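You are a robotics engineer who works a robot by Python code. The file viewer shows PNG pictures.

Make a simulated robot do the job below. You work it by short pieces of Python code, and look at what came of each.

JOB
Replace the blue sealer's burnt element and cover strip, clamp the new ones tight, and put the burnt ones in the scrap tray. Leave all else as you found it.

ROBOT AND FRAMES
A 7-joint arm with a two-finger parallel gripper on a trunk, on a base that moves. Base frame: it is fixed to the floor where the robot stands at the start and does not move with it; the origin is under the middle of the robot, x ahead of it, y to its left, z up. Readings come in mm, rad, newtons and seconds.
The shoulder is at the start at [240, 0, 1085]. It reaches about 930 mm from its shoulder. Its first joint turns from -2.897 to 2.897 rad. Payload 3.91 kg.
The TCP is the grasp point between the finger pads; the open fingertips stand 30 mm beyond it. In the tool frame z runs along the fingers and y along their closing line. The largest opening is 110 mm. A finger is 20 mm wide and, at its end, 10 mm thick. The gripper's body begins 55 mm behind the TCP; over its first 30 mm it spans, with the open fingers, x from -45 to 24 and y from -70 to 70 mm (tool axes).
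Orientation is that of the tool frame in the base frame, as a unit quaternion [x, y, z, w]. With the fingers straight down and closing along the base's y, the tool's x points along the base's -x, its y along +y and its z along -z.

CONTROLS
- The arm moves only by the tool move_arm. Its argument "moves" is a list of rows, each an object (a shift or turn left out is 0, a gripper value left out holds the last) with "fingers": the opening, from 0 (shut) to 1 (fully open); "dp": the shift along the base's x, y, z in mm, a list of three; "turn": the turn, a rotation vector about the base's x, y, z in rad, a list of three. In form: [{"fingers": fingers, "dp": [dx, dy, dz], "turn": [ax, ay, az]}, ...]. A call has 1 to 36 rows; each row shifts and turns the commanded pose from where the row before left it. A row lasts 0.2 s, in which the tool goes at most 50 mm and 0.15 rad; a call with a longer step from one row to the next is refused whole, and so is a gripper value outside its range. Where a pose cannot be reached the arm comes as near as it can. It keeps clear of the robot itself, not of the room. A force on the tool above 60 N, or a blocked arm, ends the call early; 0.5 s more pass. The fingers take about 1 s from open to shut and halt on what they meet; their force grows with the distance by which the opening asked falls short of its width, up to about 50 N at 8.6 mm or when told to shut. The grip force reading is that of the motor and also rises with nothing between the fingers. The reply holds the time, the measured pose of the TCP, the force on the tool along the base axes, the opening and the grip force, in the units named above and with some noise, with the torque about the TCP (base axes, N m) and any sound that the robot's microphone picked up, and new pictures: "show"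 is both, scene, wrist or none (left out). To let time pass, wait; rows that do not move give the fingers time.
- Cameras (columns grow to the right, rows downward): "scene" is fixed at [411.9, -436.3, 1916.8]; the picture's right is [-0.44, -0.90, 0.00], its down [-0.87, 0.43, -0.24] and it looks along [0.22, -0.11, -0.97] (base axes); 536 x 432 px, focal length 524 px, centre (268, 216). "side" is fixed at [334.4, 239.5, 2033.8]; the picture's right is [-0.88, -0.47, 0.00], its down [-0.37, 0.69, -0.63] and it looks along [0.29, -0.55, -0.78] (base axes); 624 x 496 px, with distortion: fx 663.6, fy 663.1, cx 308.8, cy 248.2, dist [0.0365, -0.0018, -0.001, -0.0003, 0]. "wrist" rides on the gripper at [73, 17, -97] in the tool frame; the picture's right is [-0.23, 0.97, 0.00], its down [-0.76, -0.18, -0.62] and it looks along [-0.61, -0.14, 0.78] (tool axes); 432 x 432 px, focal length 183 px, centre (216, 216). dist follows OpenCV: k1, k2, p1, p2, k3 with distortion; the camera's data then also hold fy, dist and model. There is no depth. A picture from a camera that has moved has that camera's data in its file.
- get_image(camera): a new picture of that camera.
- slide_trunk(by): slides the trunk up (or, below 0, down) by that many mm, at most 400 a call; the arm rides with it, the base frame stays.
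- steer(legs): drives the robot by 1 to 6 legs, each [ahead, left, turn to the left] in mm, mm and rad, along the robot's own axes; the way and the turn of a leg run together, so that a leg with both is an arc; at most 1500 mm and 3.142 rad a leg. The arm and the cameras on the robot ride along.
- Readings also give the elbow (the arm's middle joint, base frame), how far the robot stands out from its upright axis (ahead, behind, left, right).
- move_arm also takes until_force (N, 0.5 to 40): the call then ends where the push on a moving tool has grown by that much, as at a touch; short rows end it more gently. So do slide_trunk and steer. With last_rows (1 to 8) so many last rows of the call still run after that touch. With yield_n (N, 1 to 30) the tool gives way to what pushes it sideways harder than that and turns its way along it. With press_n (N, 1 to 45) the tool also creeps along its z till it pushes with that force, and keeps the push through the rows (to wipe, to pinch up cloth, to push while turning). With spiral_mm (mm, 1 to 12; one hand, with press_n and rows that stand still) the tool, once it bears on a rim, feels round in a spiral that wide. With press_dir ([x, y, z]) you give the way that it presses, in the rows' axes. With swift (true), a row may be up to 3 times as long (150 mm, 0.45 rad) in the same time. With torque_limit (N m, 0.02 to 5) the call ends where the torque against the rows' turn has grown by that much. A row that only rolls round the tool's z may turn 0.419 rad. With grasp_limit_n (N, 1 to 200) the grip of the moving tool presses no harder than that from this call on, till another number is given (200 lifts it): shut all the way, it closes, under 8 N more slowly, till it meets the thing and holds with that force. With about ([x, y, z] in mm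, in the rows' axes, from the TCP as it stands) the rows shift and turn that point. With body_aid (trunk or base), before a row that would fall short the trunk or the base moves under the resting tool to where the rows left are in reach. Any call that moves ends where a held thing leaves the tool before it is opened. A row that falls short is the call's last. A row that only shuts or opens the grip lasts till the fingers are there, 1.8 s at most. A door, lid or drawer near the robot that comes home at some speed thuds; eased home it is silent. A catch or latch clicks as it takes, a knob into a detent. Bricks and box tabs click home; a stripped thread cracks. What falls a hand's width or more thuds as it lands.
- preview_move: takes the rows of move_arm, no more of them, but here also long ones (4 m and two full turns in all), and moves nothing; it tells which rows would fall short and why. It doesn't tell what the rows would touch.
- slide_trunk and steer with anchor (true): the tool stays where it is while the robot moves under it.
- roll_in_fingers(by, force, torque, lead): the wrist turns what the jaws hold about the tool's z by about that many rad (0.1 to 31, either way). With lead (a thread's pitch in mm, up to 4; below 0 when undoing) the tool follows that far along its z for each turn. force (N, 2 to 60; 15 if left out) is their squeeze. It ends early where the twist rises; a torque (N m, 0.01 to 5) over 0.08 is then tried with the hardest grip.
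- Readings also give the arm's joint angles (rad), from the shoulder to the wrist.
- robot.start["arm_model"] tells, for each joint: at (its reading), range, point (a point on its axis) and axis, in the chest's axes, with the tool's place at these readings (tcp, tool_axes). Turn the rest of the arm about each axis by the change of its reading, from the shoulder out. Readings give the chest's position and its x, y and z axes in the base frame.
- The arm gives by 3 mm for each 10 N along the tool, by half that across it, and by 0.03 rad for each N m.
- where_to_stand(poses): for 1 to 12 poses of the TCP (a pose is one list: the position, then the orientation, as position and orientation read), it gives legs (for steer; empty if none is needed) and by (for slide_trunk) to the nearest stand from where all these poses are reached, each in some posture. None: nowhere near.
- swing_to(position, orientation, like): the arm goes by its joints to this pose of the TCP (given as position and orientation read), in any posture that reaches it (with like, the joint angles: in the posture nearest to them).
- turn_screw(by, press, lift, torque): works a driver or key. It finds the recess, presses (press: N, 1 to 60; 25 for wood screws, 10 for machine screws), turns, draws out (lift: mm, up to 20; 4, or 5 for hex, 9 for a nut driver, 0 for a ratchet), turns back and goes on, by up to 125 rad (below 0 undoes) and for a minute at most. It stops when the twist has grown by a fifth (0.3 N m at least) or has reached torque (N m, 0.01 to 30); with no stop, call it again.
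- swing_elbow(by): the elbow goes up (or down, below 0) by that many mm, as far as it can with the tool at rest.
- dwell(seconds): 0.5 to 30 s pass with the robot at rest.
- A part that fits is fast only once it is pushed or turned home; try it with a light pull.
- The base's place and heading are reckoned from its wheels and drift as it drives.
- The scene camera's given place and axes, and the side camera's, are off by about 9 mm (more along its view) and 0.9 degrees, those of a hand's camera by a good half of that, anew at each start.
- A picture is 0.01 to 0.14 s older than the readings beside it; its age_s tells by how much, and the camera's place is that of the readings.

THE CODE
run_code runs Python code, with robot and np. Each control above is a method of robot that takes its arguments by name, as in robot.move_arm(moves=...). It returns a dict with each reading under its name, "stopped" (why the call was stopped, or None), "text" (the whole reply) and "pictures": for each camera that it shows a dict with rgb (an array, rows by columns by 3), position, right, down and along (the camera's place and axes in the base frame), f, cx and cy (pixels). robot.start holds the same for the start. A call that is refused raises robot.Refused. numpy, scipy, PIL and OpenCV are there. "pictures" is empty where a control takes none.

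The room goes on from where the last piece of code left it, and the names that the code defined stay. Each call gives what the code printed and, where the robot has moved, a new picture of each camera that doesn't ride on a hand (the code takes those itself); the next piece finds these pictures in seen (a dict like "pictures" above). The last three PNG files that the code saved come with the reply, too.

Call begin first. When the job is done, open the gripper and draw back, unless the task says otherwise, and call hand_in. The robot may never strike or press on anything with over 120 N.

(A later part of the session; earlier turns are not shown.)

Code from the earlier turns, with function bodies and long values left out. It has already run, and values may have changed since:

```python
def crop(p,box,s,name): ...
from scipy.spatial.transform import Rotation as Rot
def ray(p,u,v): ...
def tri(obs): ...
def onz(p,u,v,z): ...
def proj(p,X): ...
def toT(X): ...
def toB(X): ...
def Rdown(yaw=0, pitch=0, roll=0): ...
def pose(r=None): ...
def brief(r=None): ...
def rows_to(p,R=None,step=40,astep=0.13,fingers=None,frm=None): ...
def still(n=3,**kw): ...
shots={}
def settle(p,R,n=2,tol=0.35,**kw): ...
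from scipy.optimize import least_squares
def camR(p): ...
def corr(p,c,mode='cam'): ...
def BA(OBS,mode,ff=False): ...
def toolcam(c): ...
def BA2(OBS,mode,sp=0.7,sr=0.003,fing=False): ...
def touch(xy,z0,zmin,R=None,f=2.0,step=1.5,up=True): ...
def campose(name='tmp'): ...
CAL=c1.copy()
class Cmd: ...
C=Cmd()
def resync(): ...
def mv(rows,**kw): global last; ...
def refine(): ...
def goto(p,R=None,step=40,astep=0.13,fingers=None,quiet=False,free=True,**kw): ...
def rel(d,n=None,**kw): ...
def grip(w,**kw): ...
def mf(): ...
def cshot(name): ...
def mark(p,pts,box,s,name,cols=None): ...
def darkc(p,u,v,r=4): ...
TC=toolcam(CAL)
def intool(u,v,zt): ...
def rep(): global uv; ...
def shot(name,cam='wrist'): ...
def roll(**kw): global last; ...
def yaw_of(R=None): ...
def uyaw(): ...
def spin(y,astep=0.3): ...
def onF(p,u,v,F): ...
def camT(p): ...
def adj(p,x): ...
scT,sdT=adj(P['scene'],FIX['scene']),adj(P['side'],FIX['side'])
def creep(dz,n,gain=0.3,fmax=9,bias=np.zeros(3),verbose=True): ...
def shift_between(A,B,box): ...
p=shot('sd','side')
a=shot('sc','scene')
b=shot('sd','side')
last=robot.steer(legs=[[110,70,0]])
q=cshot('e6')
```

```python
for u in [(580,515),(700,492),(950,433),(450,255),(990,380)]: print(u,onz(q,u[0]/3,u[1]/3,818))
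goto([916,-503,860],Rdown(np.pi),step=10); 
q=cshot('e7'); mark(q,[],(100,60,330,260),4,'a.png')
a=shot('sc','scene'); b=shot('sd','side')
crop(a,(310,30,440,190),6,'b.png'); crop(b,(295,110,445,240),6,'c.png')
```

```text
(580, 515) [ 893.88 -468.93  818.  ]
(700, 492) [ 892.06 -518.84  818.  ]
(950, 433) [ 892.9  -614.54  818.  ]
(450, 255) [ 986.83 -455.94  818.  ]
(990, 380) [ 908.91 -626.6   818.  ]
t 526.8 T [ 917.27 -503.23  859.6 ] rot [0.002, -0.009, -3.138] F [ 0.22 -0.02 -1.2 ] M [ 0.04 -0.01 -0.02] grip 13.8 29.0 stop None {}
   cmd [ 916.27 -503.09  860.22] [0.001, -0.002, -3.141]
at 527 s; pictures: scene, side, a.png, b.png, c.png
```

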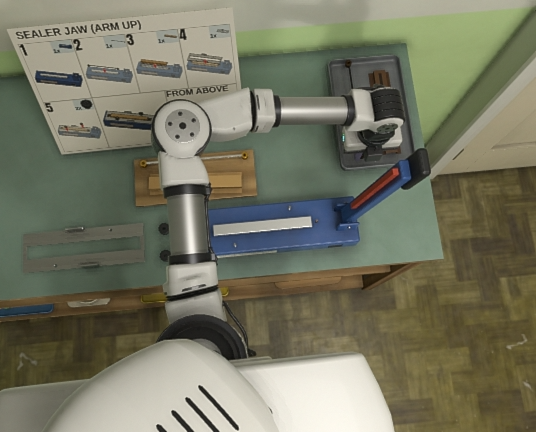

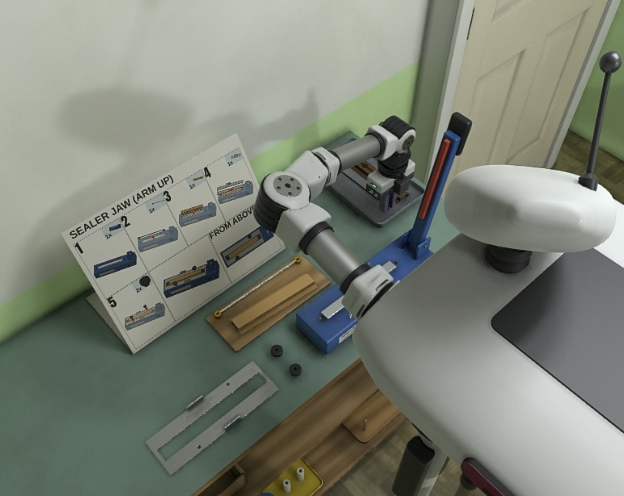

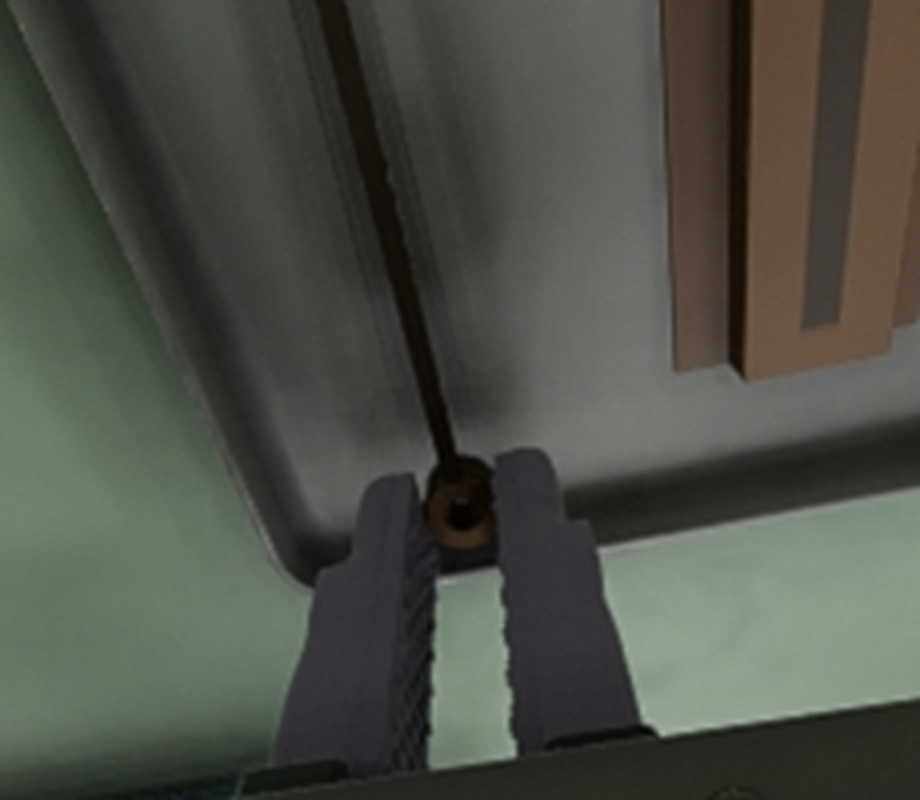

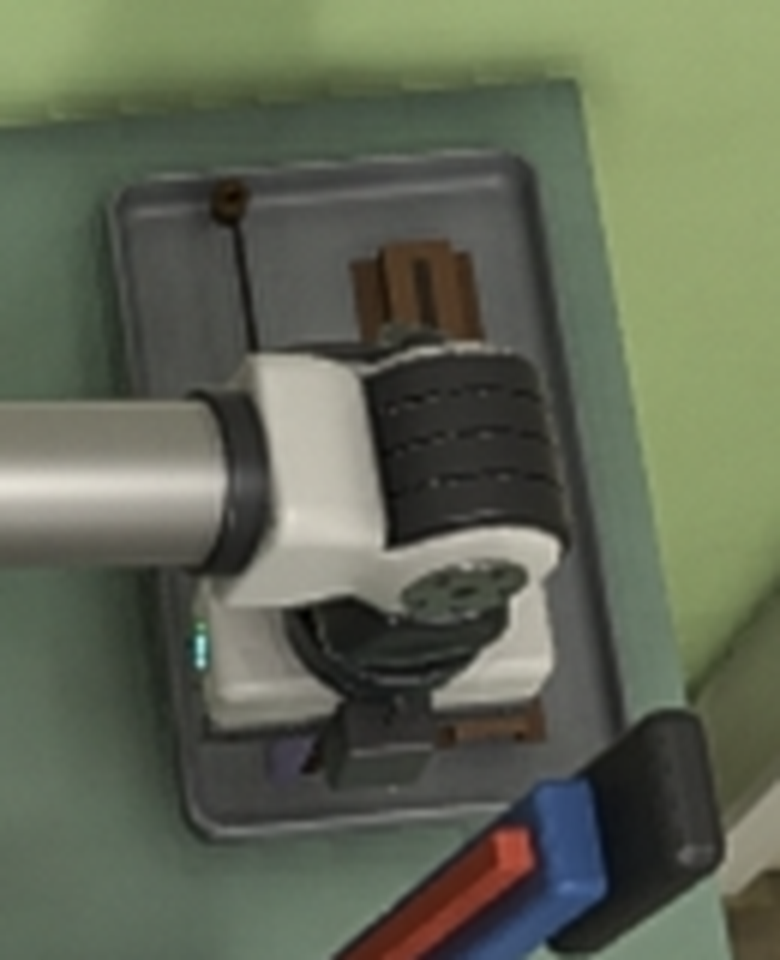

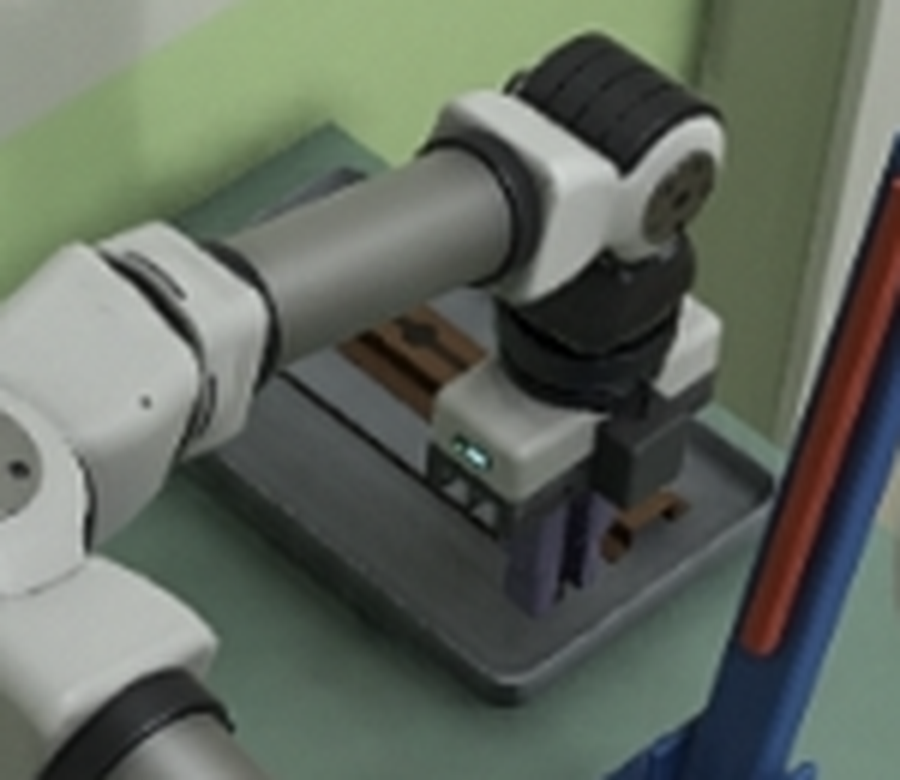

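```python
r=rel([0,0,-24],24,until_force=1.8); brief(); print(mf())
grip(28); q=cshot('e8')
goto([916,-503,950],Rdown(np.pi),step=12,quiet=True); q=cshot('e9'); mark(q,[],(0,0,432,290),2,'a.png')
goto([915,-330,990],Rdown(np.pi),step=30,quiet=True); spin(np.pi/2,0.2)
goto([900,-170,990],Rdown(np.pi/2),step=30,quiet=True)
last=robot.steer(legs=[[-110,-70,0]]); resync(); brief(); print(toT(last['chest position']),last['robot x, y, heading'])
a=shot('sc','scene'); crop(a,(310,30,440,190),5,'b.png')
```

```text
t 532.1 T [ 914.76 -504.22  839.2 ] rot [0.005, -0.009, -3.138] F [-0.02 -0.22  0.1 ] M [ 0.   -0.06  0.05] grip 13.8 28.8 stop stopped in row 24: the force on the tool changed by as much as was asked; the commanded pose now lies on the row's line, as far along as the tool got {}
[-0.4   0.23  0.09]
t 545.6 T [ 789.99 -239.66  990.4 ] rot [-0.002, -0.0, 1.57] F [-0.67  0.6   0.3 ] M [ 0.01  0.   -0.02] grip 28.1 0.0 stop None {}
[ 306.69 -239.84 1084.1 ] [69.3, -284.5, -0.365]
at 546 s; pictures: scene, side, a.png, b.png
```

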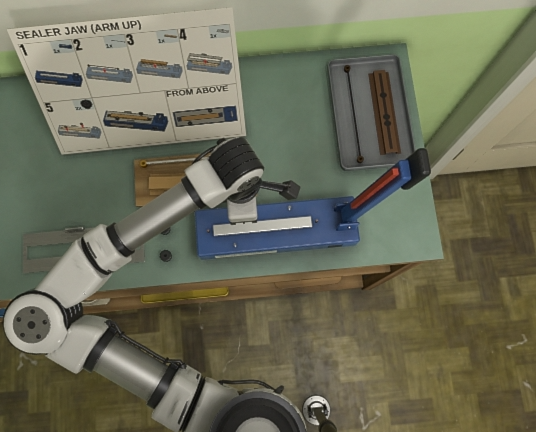

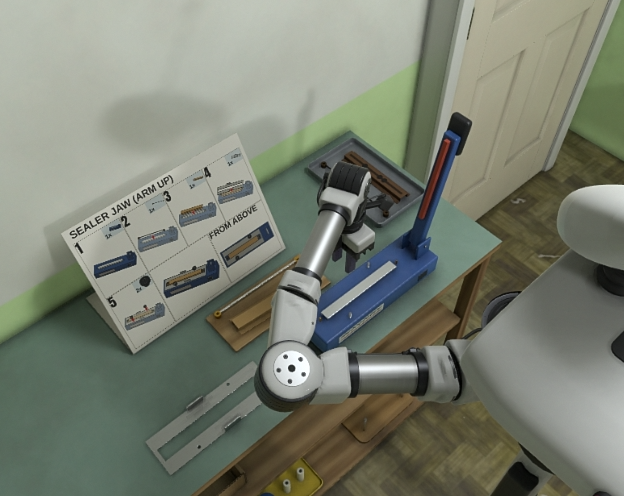

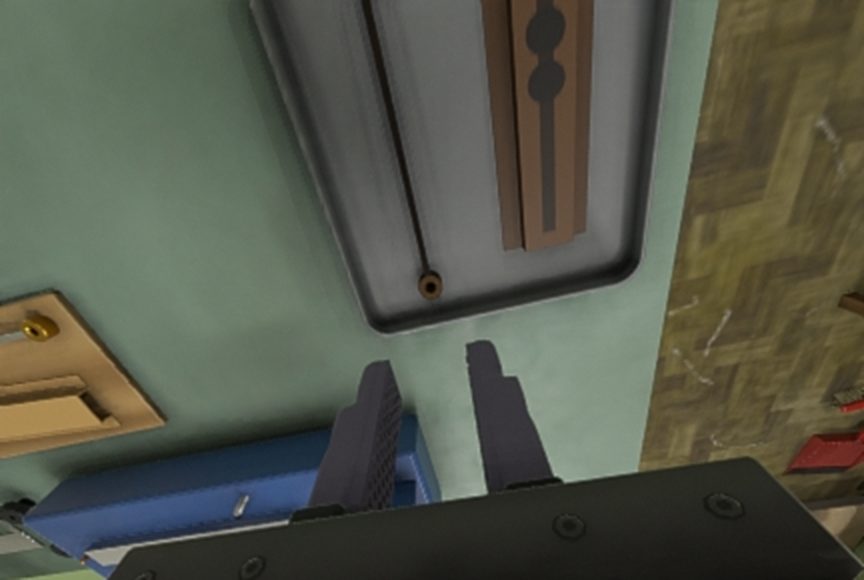

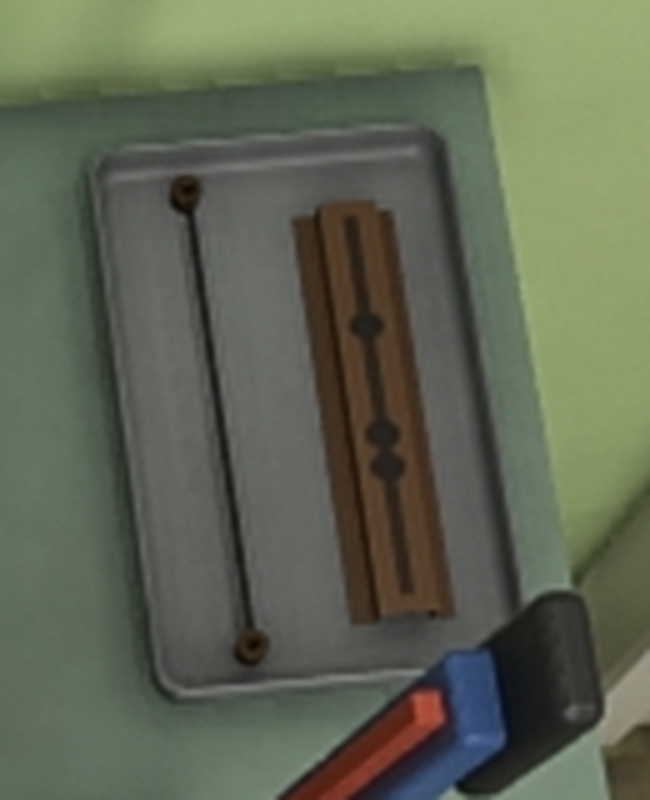

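```python
grip(110)
goto([770,-313,920],Rdown(np.pi/2),quiet=True); q=cshot('f0')
goto([780,-270,935],Rdown(0.8),quiet=True); goto([800,-275,925],Rdown(0),quiet=True); q=cshot('f1')
goto([930,-140,930],Rdown(0),quiet=True); goto([945,-140,880],Rdown(0),quiet=True,step=20); q=cshot('g0'); mark(q,[],(0,0,432,290),3,'a.png')
goto([905,-140,885],Rdown(0,0.45),quiet=True,step=20); q=cshot('g1'); mark(q,[],(0,0,432,290),3,'b.png')
goto([925,-160,900],Rdown(0.8),quiet=True,step=20); goto([930,-180,875],Rdown(np.pi/2),quiet=True,step=20); q=cshot('g2'); mark(q,[],(0,0,432,290),3,'c.png'); brief()
```

```text
t 565.1 T [ 930.89 -179.62  874.  ] rot [0.007, 0.001, 1.57] F [0.67 0.48 0.2 ] M [ 0.01 -0.03  0.  ] grip 109.3 0.2 stop None {}
at 565 s; pictures: scene, side, a.png, b.png, c.png
```

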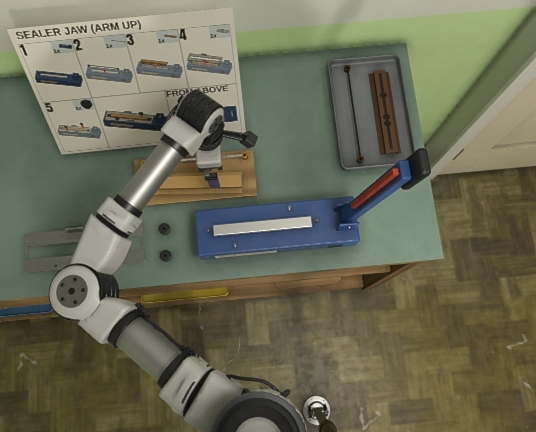

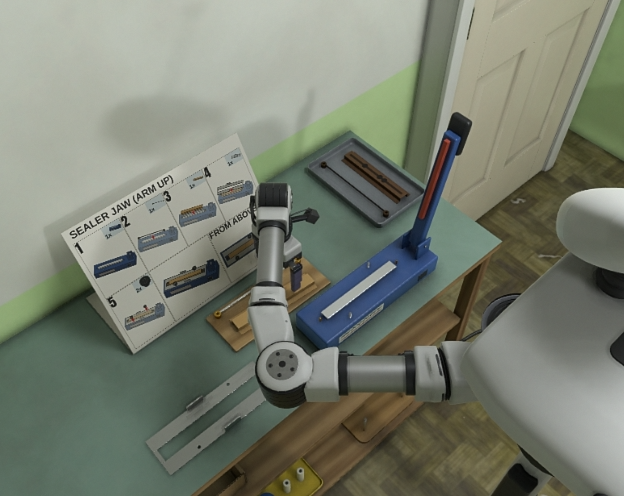

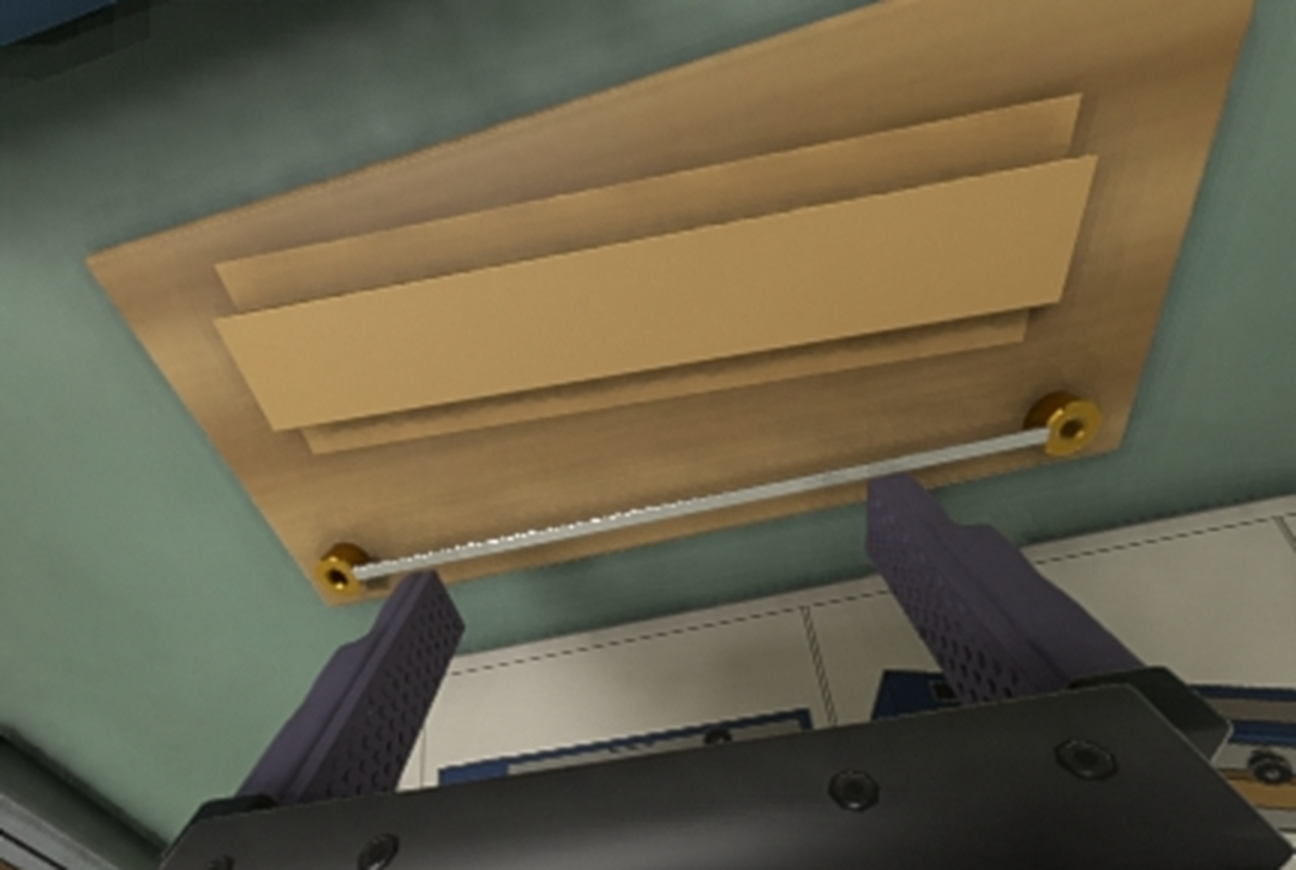

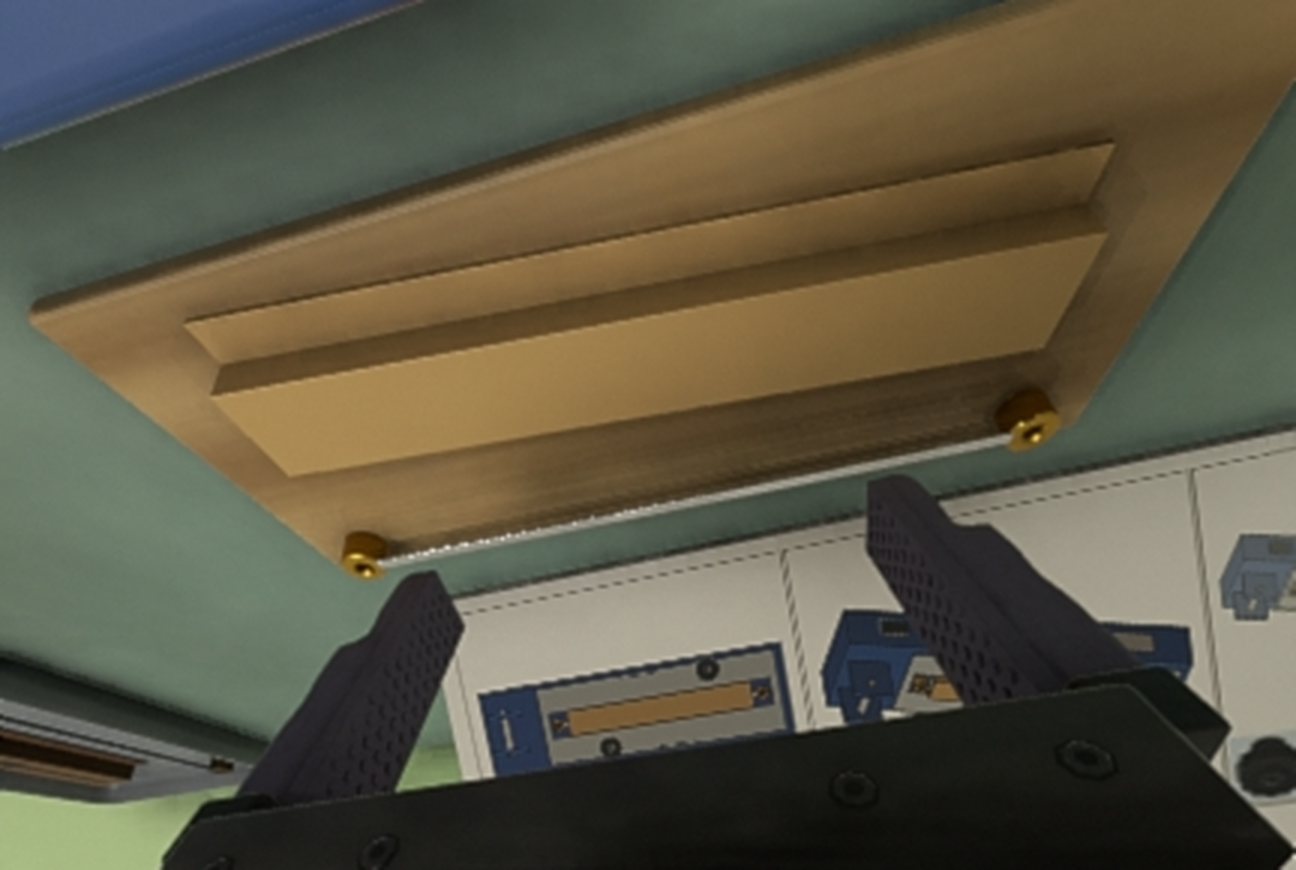

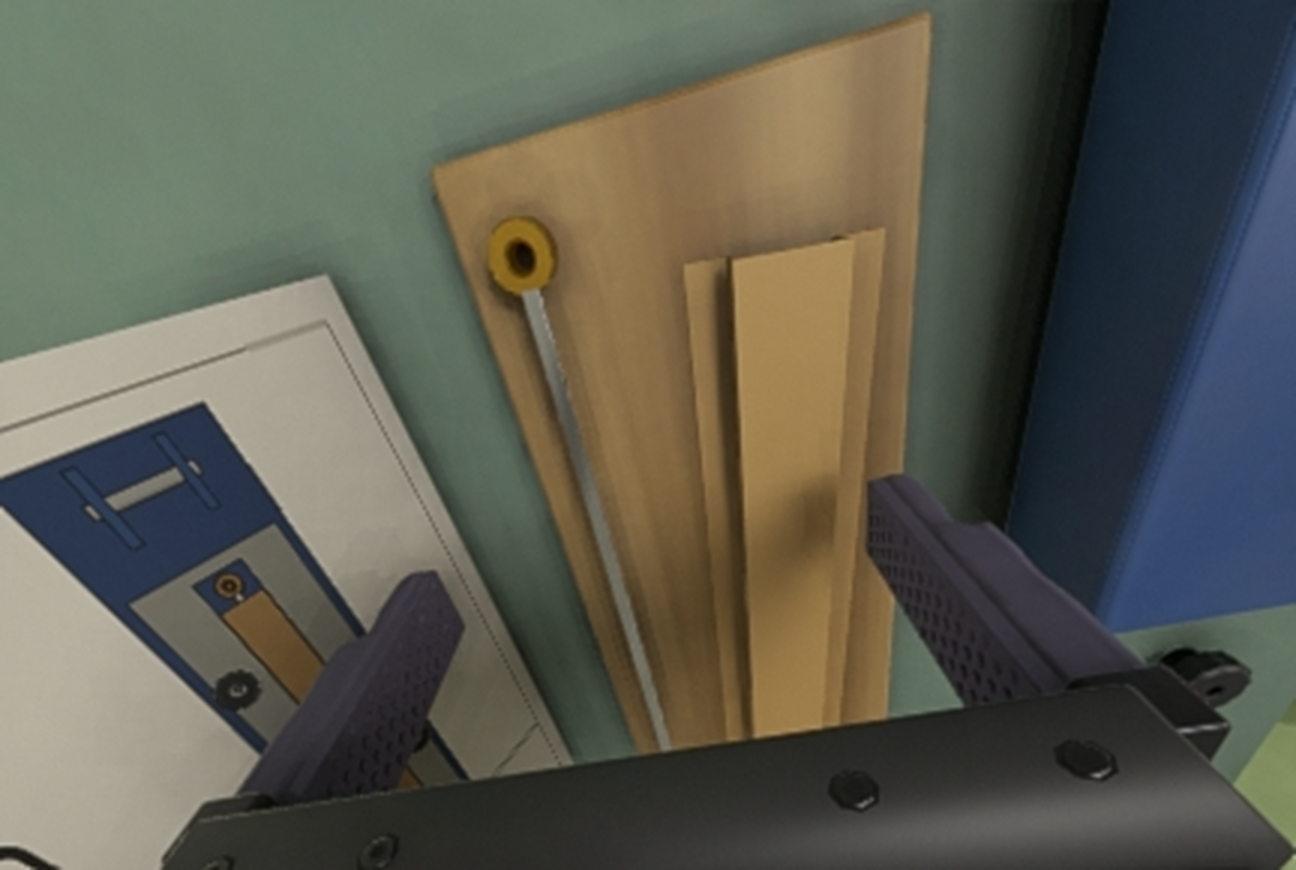

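```python
grip(26)
def BA3(OBS,fixed={},sp=0.6,sr=0.002,scale=3,verbose=True):
    keys=[k for k in sorted({k for o in OBS.values() for k in o}) if sum(k in o for o in OBS.values())>1 and k not in fixed]
    cams={}
    for n in OBS:
        a=corr(shots[n],CAL); b=corr(shots[n],CAL,'tcp'); a['position']=a['position']+(b['tcp2']-a['tcp2'])/2; a['tcp2']=(a['tcp2']+b['tcp2'])/2; cams[n]=a
    X0=[tri([(cams[n],o[k][0]/scale,o[k][1]/scale) for n,o in OBS.items() if k in o])[0] for k in keys]
    N=len(OBS)
    def cam(n,e):
        q=dict(cams[n]); Re=Rot.from_rotvec(e[3:]); q['position']=q['tcp2']+e[:3]+Re.apply(q['position']-q['tcp2'])
        for k in ('right','down','along'): q[k]=Re.apply(q[k])
        q['tcp2']=q['tcp2']+e[:3]; q['R2']=Re*q['R2']; return q
    def res(x):
        E=x[:6*N].reshape(N,6); X=dict(zip(keys,x[6*N:].reshape(-1,3))); X.update(fixed); out=[]
        for e,(n,o) in zip(E,OBS.items()):
            q=cam(n,e)
            for k,uv_ in o.items():
                if k in X: out+=list((proj(q,X[k])-np.array(uv_)/scale)/0.3)
        return np.r_[out,E[:,:3].ravel()/sp,E[:,3:].ravel()/sr]
    s=least_squares(res,np.r_[np.zeros(6*N),np.ravel(X0)],x_scale='jac')
    E=s.x[:6*N].reshape(N,6); X=dict(zip(keys,s.x[6*N:].reshape(-1,3)))
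    if verbose:
        print('rms px',0.3*np.sqrt(np.mean(s.fun[:-6*N]**2))); print(E*[1,1,1,1e3,1e3,1e3])
        for k in X: print(k,X[k])
    return X,{n:cam(n,e) for n,e in zip(OBS,E)}
OG={'g0':dict(eL=(1072,428),eR=(337,577),tFL=(1097,155),tBL=(1059,302),tFR=(215,321),tBR=(276,430),fFL=(1081,94),fFR=(215,266),fBR=(315,453),bFR=(85,259),bBR=(328,605)),
'g1':dict(eL=(1034,431),eR=(362,566),tFL=(1105,233),tBL=(1043,349),tFR=(212,396),tBR=(291,477),fFL=(1115,142),fFR=(185,324),bFR=(29,318)),
'g2':dict(eR=(521,257),tFR=(853,238),tBR=(731,260),fFR=(885,229),fBR=(684,265),bFR=(931,13),bBR=(434,170))}
XG,_=BA3(OG)
print(np.linalg.norm(XG['eL']-XG['eR']))
mark(corr(shots['f0'],CAL),[],(0,0,432,290),3,'a.png'); mark(corr(shots['f1'],CAL),[],(0,0,432,290),3,'b.png')
crop(shots['g1'],(310,120,370,160),16,'c.png')
```

```text
rms px 0.17093778516562208
[[-0.34  0.19 -0.48  1.79 -0.26  0.72]
 [ 0.06 -0.11  0.45 -1.71  0.28 -0.73]
 [ 0.27 -0.08  0.04 -0.06 -0.2  -0.17]]
bBR [ 959.31 -266.06  809.35]
bFR [ 852.81 -265.26  809.35]
eL [947.45 -21.96 820.98]
eR [ 944.   -246.93  820.79]
fBR [ 908.25 -236.31  811.49]
fFL [877.09 -30.7  811.68]
fFR [ 861.37 -232.61  812.1 ]
tBL [913.87 -34.13 824.13]
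tBR [ 898.31 -235.64  823.  ]
tFL [887.48 -32.38 823.85]
tFR [ 871.89 -233.55  822.86]
225.0000485947352
at 568 s; pictures: scene, side, a.png, b.png, c.png
```

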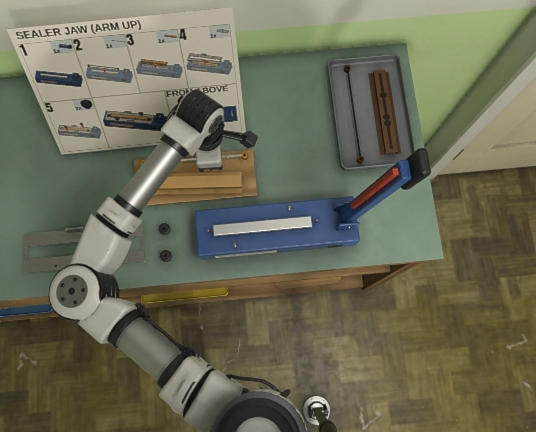

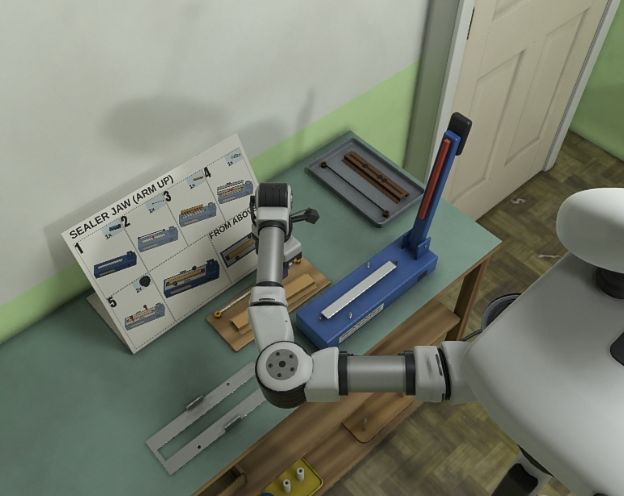

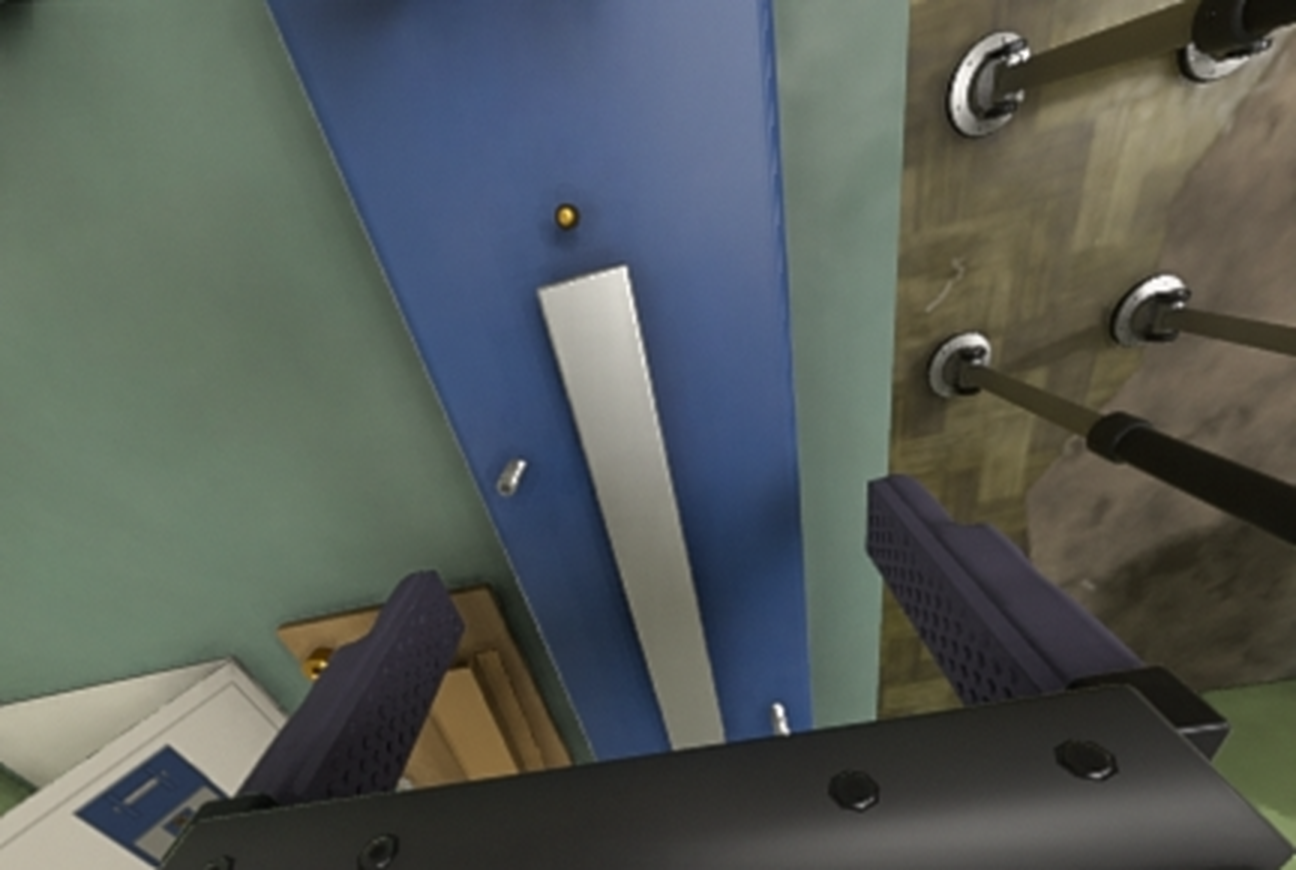

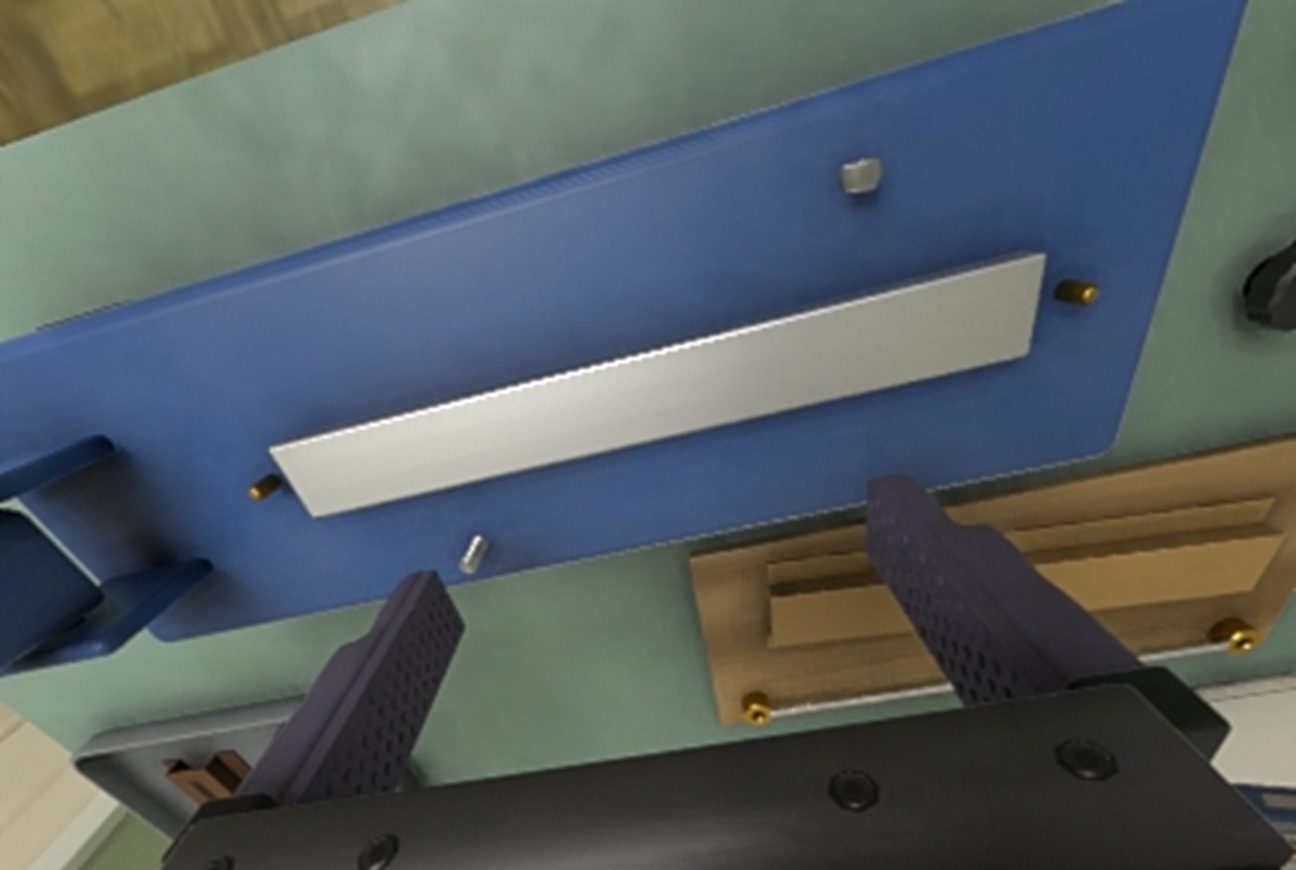

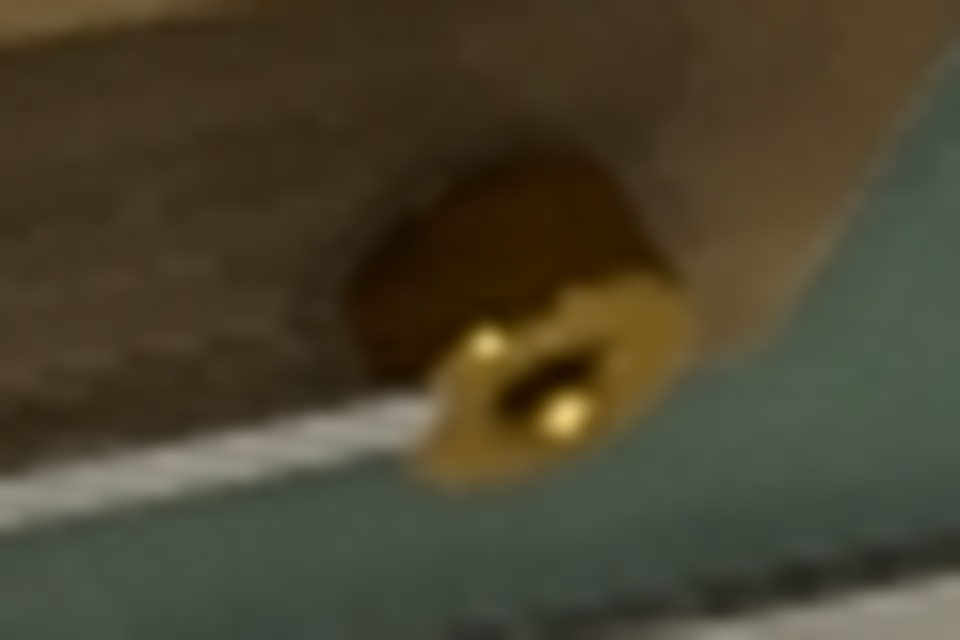

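```python
grip(18)
yawE=np.pi/2-0.0153
goto([945.1,-175,865],Rdown(yawE),step=10)
goto([945.1,-175,848],Rdown(yawE),step=3,until_force=2.5)
r=rel([0,0,-12],14,until_force=2); brief(); print(C.p,mf())
zs=[]
for i in range(3):
    rel([0,0,-0.7]); f=mf(); a,b=campose(); print(f,pose()[0],a); zs.append((pose()[0][2]+a[2])/2)
    if f[2]>3: break
q=cshot('h0'); mark(q,[],(100,0,330,260),3.5,'a.png')
```

```text
t 570.9 T [ 944.3  -174.11  863.5 ] rot [0.004, 0.001, 1.56] F [ 0.47  0.18 -0.9 ] M [-0.01  0.01 -0.02] grip 18.5 0.1 stop None {}
   cmd [ 945.07 -174.89  864.85] [0.001, 0.0, 1.556]
t 573.0 T [ 945.25 -174.6   847.5 ] rot [0.007, 0.001, 1.56] F [0.45 0.5  0.3 ] M [-0.01 -0.04  0.  ] grip 18.5 0.0 stop None {}
   cmd [ 945.18 -174.94  848.1 ] [0.001, 0.0, 1.556]
t 576.4 T [ 944.73 -174.91  838.7 ] rot [0.004, 0.001, 1.56] F [-1.    0.36  0.1 ] M [-0.05 -0.01  0.01] grip 18.5 0.1 stop stopped in row 14: the force on the tool changed by as much as was asked; the commanded pose now lies on the row's line, as far along as the tool got {}
[ 944.94 -174.98  838.7 ] [ 0.09 -0.17  0.25]
[ 0.15 -0.18  2.66] [ 944.73 -174.91  838.7 ] [ 945.07 -175.07  838.69]
[-2.06  0.42  4.96] [ 944.95 -174.93  838.7 ] [ 945.37 -175.03  838.66]
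at 580 s; pictures: scene, side, a.png
```

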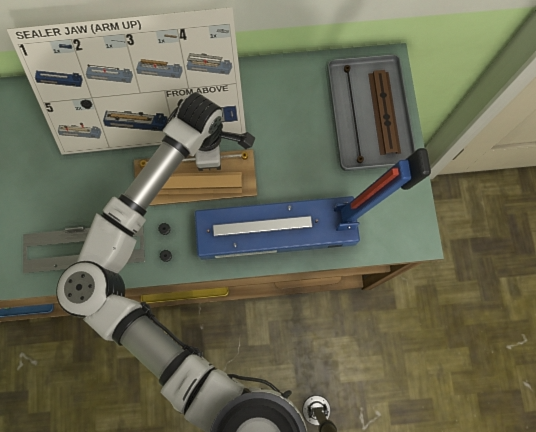

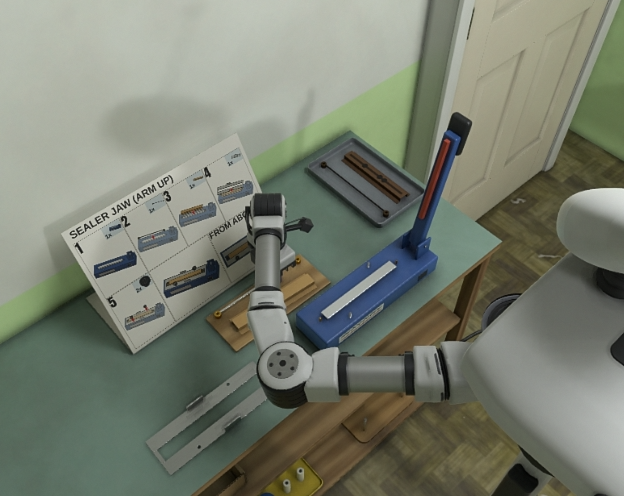

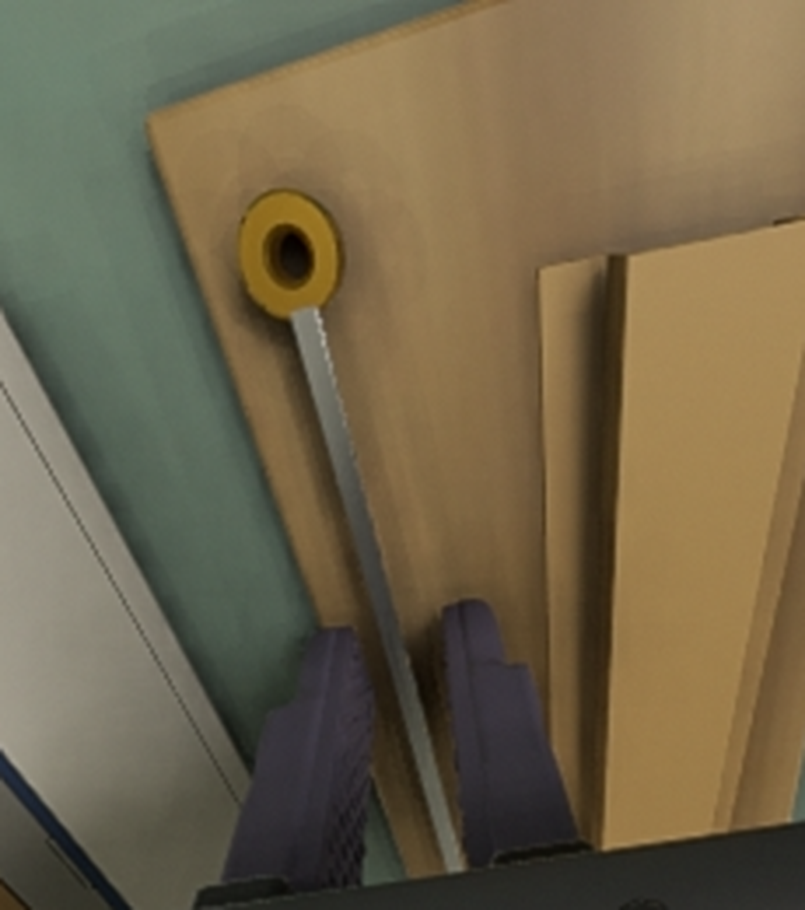

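```python
for u in [(289,255),(306,315),(400,660),(453,865)]: print(intool(100+u[0]/3.5,u[1]/3.5,20))
goto([945.1,-175,845.0],Rdown(yawE),step=2)
q=cshot('h1'); print(q['tcp2'],q['tcp'])
grip(0,grasp_limit_n=20); still(3); brief(); print(mf())
q=cshot('h2'); mark(q,[],(100,0,330,260),3.5,'a.png')
creep(2,4,fmax=4)
q=cshot('h3'); mark(q,[],(100,0,330,260),3.5,'b.png')
```

```text
[71.83 -0.41 20.  ]
[64.42 -0.3  20.  ]
[ 2.96 -0.21 20.  ]
[-62.    -0.86  20.  ]
t 581.2 T [ 945.84 -174.47  843.4 ] rot [-0.007, 0.003, 1.551] F [-0.07  0.19 -0.9 ] M [0.01 0.01 0.  ] grip 18.5 0.0 stop None {}
   cmd [ 945.9  -175.14  844.3 ] [-0.005, 0.001, 1.553]
[ 947.57 -176.09  843.79] [ 945.84 -174.47  843.4 ]
t 584.0 T [ 945.94 -174.44  843.4 ] rot [-0.008, 0.005, 1.553] F [ 0.8  -0.12 -0.8 ] M [-0.   -0.04  0.03] grip 3.1 21.4 stop None {}
[-0.13  0.07  0.3 ]
[ 0.24 -0.15 -0.33] [-0.   -0.02 -0.01] [ 946.12 -174.9   844.3 ] 3.1
[-0.43 -0.11 -0.42] [ 0.02  0.01 -0.01] [ 946.28 -176.13  847.  ] 3.1
[ 0.17  0.15 -0.42] [-0.02 -0.03  0.01] [ 944.54 -174.45  848.6 ] 3.1
[ 0.08 -0.07 -0.7 ] [ 0.01 -0.01  0.01] [ 946.15 -176.07  852.1 ] 3.1
at 590 s; pictures: scene, side, a.png, b.png
```

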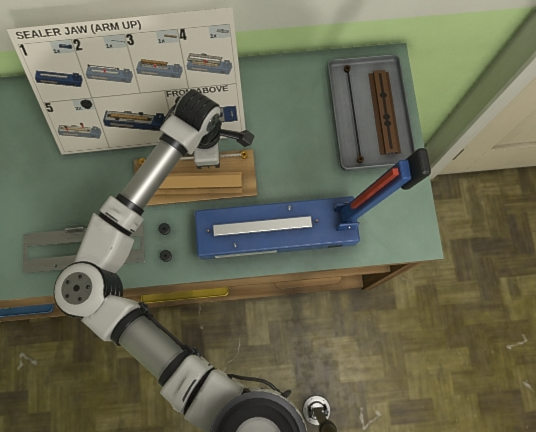

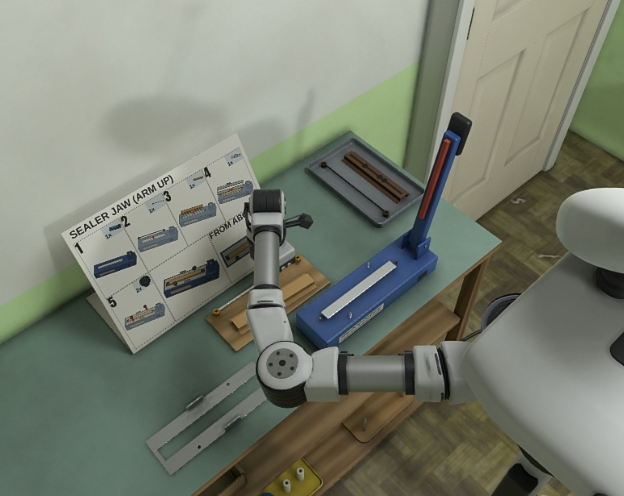

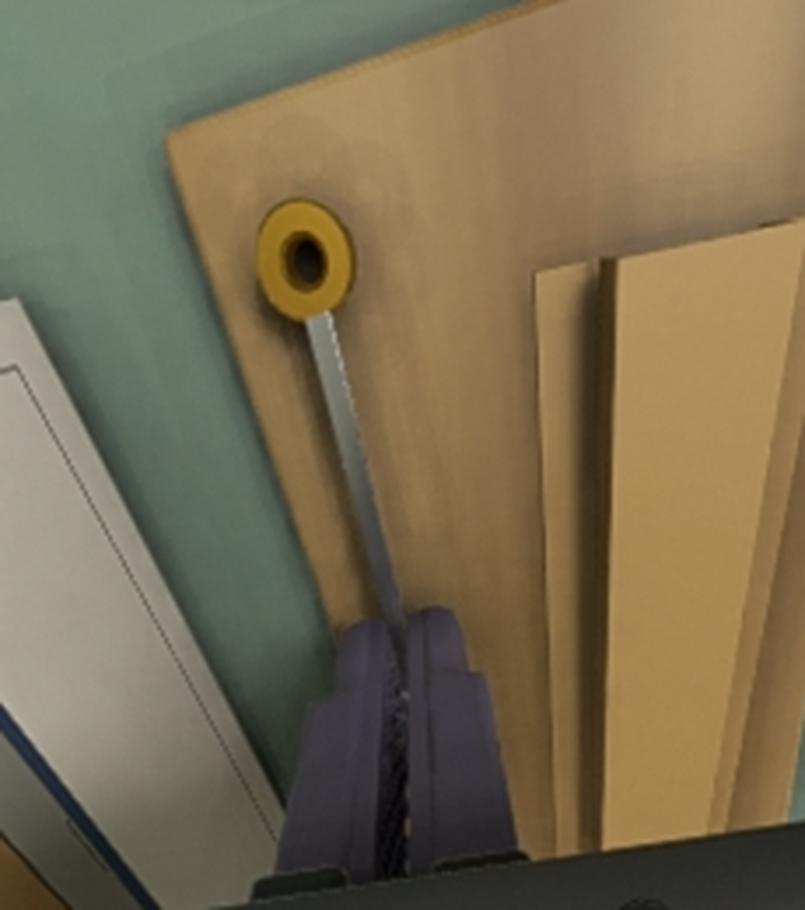

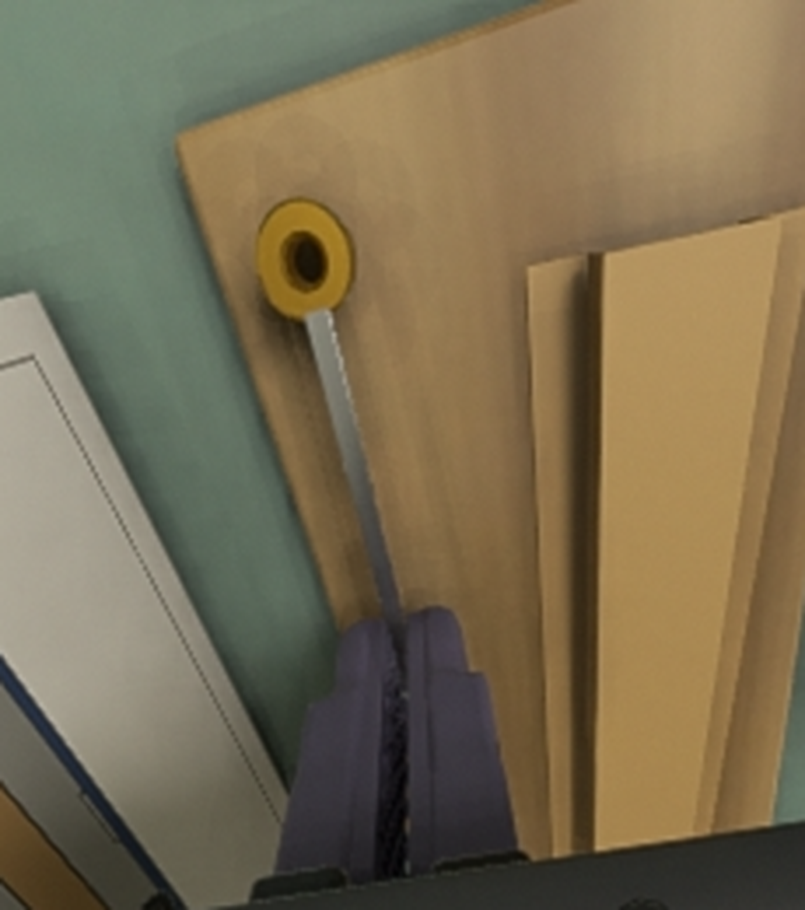

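```python
from scipy.ndimage import map_coordinates, gaussian_filter
Rg=Rot.concatenate([corr(shots[n],CAL)['R2'] for n in ('h1','h2')]+[shots[n]['R'] for n in ('h1','h2')]).mean()
yg=yaw_of(Rg); print('grasp tilt',np.round((Rg*Rdown(yg).inv()).as_rotvec(),4).tolist(),yg)
def Rel(y): return Rot.from_rotvec([0,0,y-yg])*Rg
print('eyelet in tool',intool(100+306/3.5,260/3.5,24.9),intool(100+318/3.5,315/3.5,24.9),intool(100+394/3.5,612/3.5,24.9))
def edgepts(cam,rgb,A,B,n=25,w=3.0,chan=None,sign=0):
    g=rgb.astype(float)@np.array(chan if chan is not None else [1/3,1/3,1/3]); g=gaussian_filter(g,0.6)
    a,b=proj(cam,A),proj(cam,B); t=(b-a)/np.linalg.norm(b-a); nn=np.array([-t[1],t[0]]); out=[]
    s=np.arange(-w,w+1e-6,0.1)
    for k in np.linspace(0,1,n):
        c=proj(cam,np.array(A)*(1-k)+np.array(B)*k)
        if not (4<c[0]<428 and 3<c[1]<428): continue
        pr=np.mean([map_coordinates(g,[(c[1]+s*nn[1]+j*t[1])-0.5,(c[0]+s*nn[0]+j*t[0])-0.5],order=3,prefilter=False) for j in (-1,0,1)],0)
        d=np.gradient(pr); d=np.abs(d) if sign==0 else d*sign
        i=np.argmax(d)
        if i<3 or i>len(s)-4: continue
        m=(np.abs(s-s[i])<=1.2); ww=np.clip(d-0.4*d[i],0,None)*m
        out.append(c+nn*(ww@s)/ww.sum())
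    return np.array(out)
def fitline(X,ax=0):
    X=np.array(X); keep=np.ones(len(X),bool)
    for it in range(3):
        c=np.polyfit(X[keep,ax],X[keep,1-ax],1); e=X[:,1-ax]-np.polyval(c,X[:,ax]); keep=np.abs(e)<max(0.15,2*np.std(e[keep]))
    return c,np.std(e[keep]),keep.sum()
def anvil_in_tool(p,zt,x_end,y0=0,xs=(22,),far=None,w=4):
    # returns centre line (slope, offset) and end x of the bar in the tool frame
    L=[]
    for sg in (-1,1):
        E=edgepts(TC,p['rgb'],[x_end-5,y0+sg*11,zt],[xs[0],y0+sg*11,zt],chan=[1,0.3,-0.5],w=w)
        X=[onz(TC,u,v,zt) for u,v in E]; c,sd_,n=fitline(X); L.append(c); print('  edge',sg,np.round(c,4).tolist(),round(sd_,2),n)
    E=np.vstack([edgepts(TC,p['rgb'],[x_end,y0+a,zt],[x_end,y0+b,zt],n=5,chan=[1,0.3,-0.5],w=w) for a,b in ((-8.5,-6.5),(6.5,8.5))])
    xe=np.median([onz(TC,u,v,zt)[0] for u,v in E])
    return (L[0]+L[1])/2,xe
p=shots['f0']; zt=(p['tcp'][2]+corr(p,CAL)['tcp2'][2])/2-868
print(zt,intool(567/3,216/3,zt-1),intool(538/3,289/3,zt),intool(627/3,265/3,zt))
print(anvil_in_tool(p,zt,57,xs=(-60,)), p['tcp'],corr(p,CAL)['tcp2'],yaw_of(p['R']),yaw_of(corr(p,CAL)['R2']))
goto([945,-175,930],Rel(yawE),step=15,quiet=True)
goto([770,-300,930],Rel(np.pi/2),step=20,quiet=True)
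goto([769.6,-311,912],Rel(np.pi/2),step=5)
q=cshot('i0'); mark(q,[],(100,0,330,260),3.5,'a.png')
```

```text
grasp tilt [-0.0076, -0.0044, 0.0] 1.5510816444059923
eyelet in tool [70.81  1.22 24.9 ] [63.81  0.86 24.9 ] [11.58  0.52 24.9 ]
54.528328317249816 [72.16 -0.91 53.53] [ 60.93 -11.83  54.53] [60.71  9.55 54.53]
  edge -1 [0.0087, -12.5779] 0.07 25
  edge 1 [0.0008, 9.3655] 0.06 25
(array([ 0.  , -1.61]), np.float64(58.722594805520416)) [ 767.38 -312.55  922.1 ] [ 768.21 -313.39  922.96] 1.5697571250014226 1.5712456508471402
t 597.2 T [ 768.32 -310.57  911.3 ] rot [-0.01, 0.003, 1.573] F [ 0.15 -0.37 -0.8 ] M [-0.04  0.    0.01] grip 3.1 21.5 stop None {}
   cmd [ 769.5  -310.88  911.9 ] [-0.01, 0.002, 1.571]
at 597 s; pictures: scene, side, a.png
```

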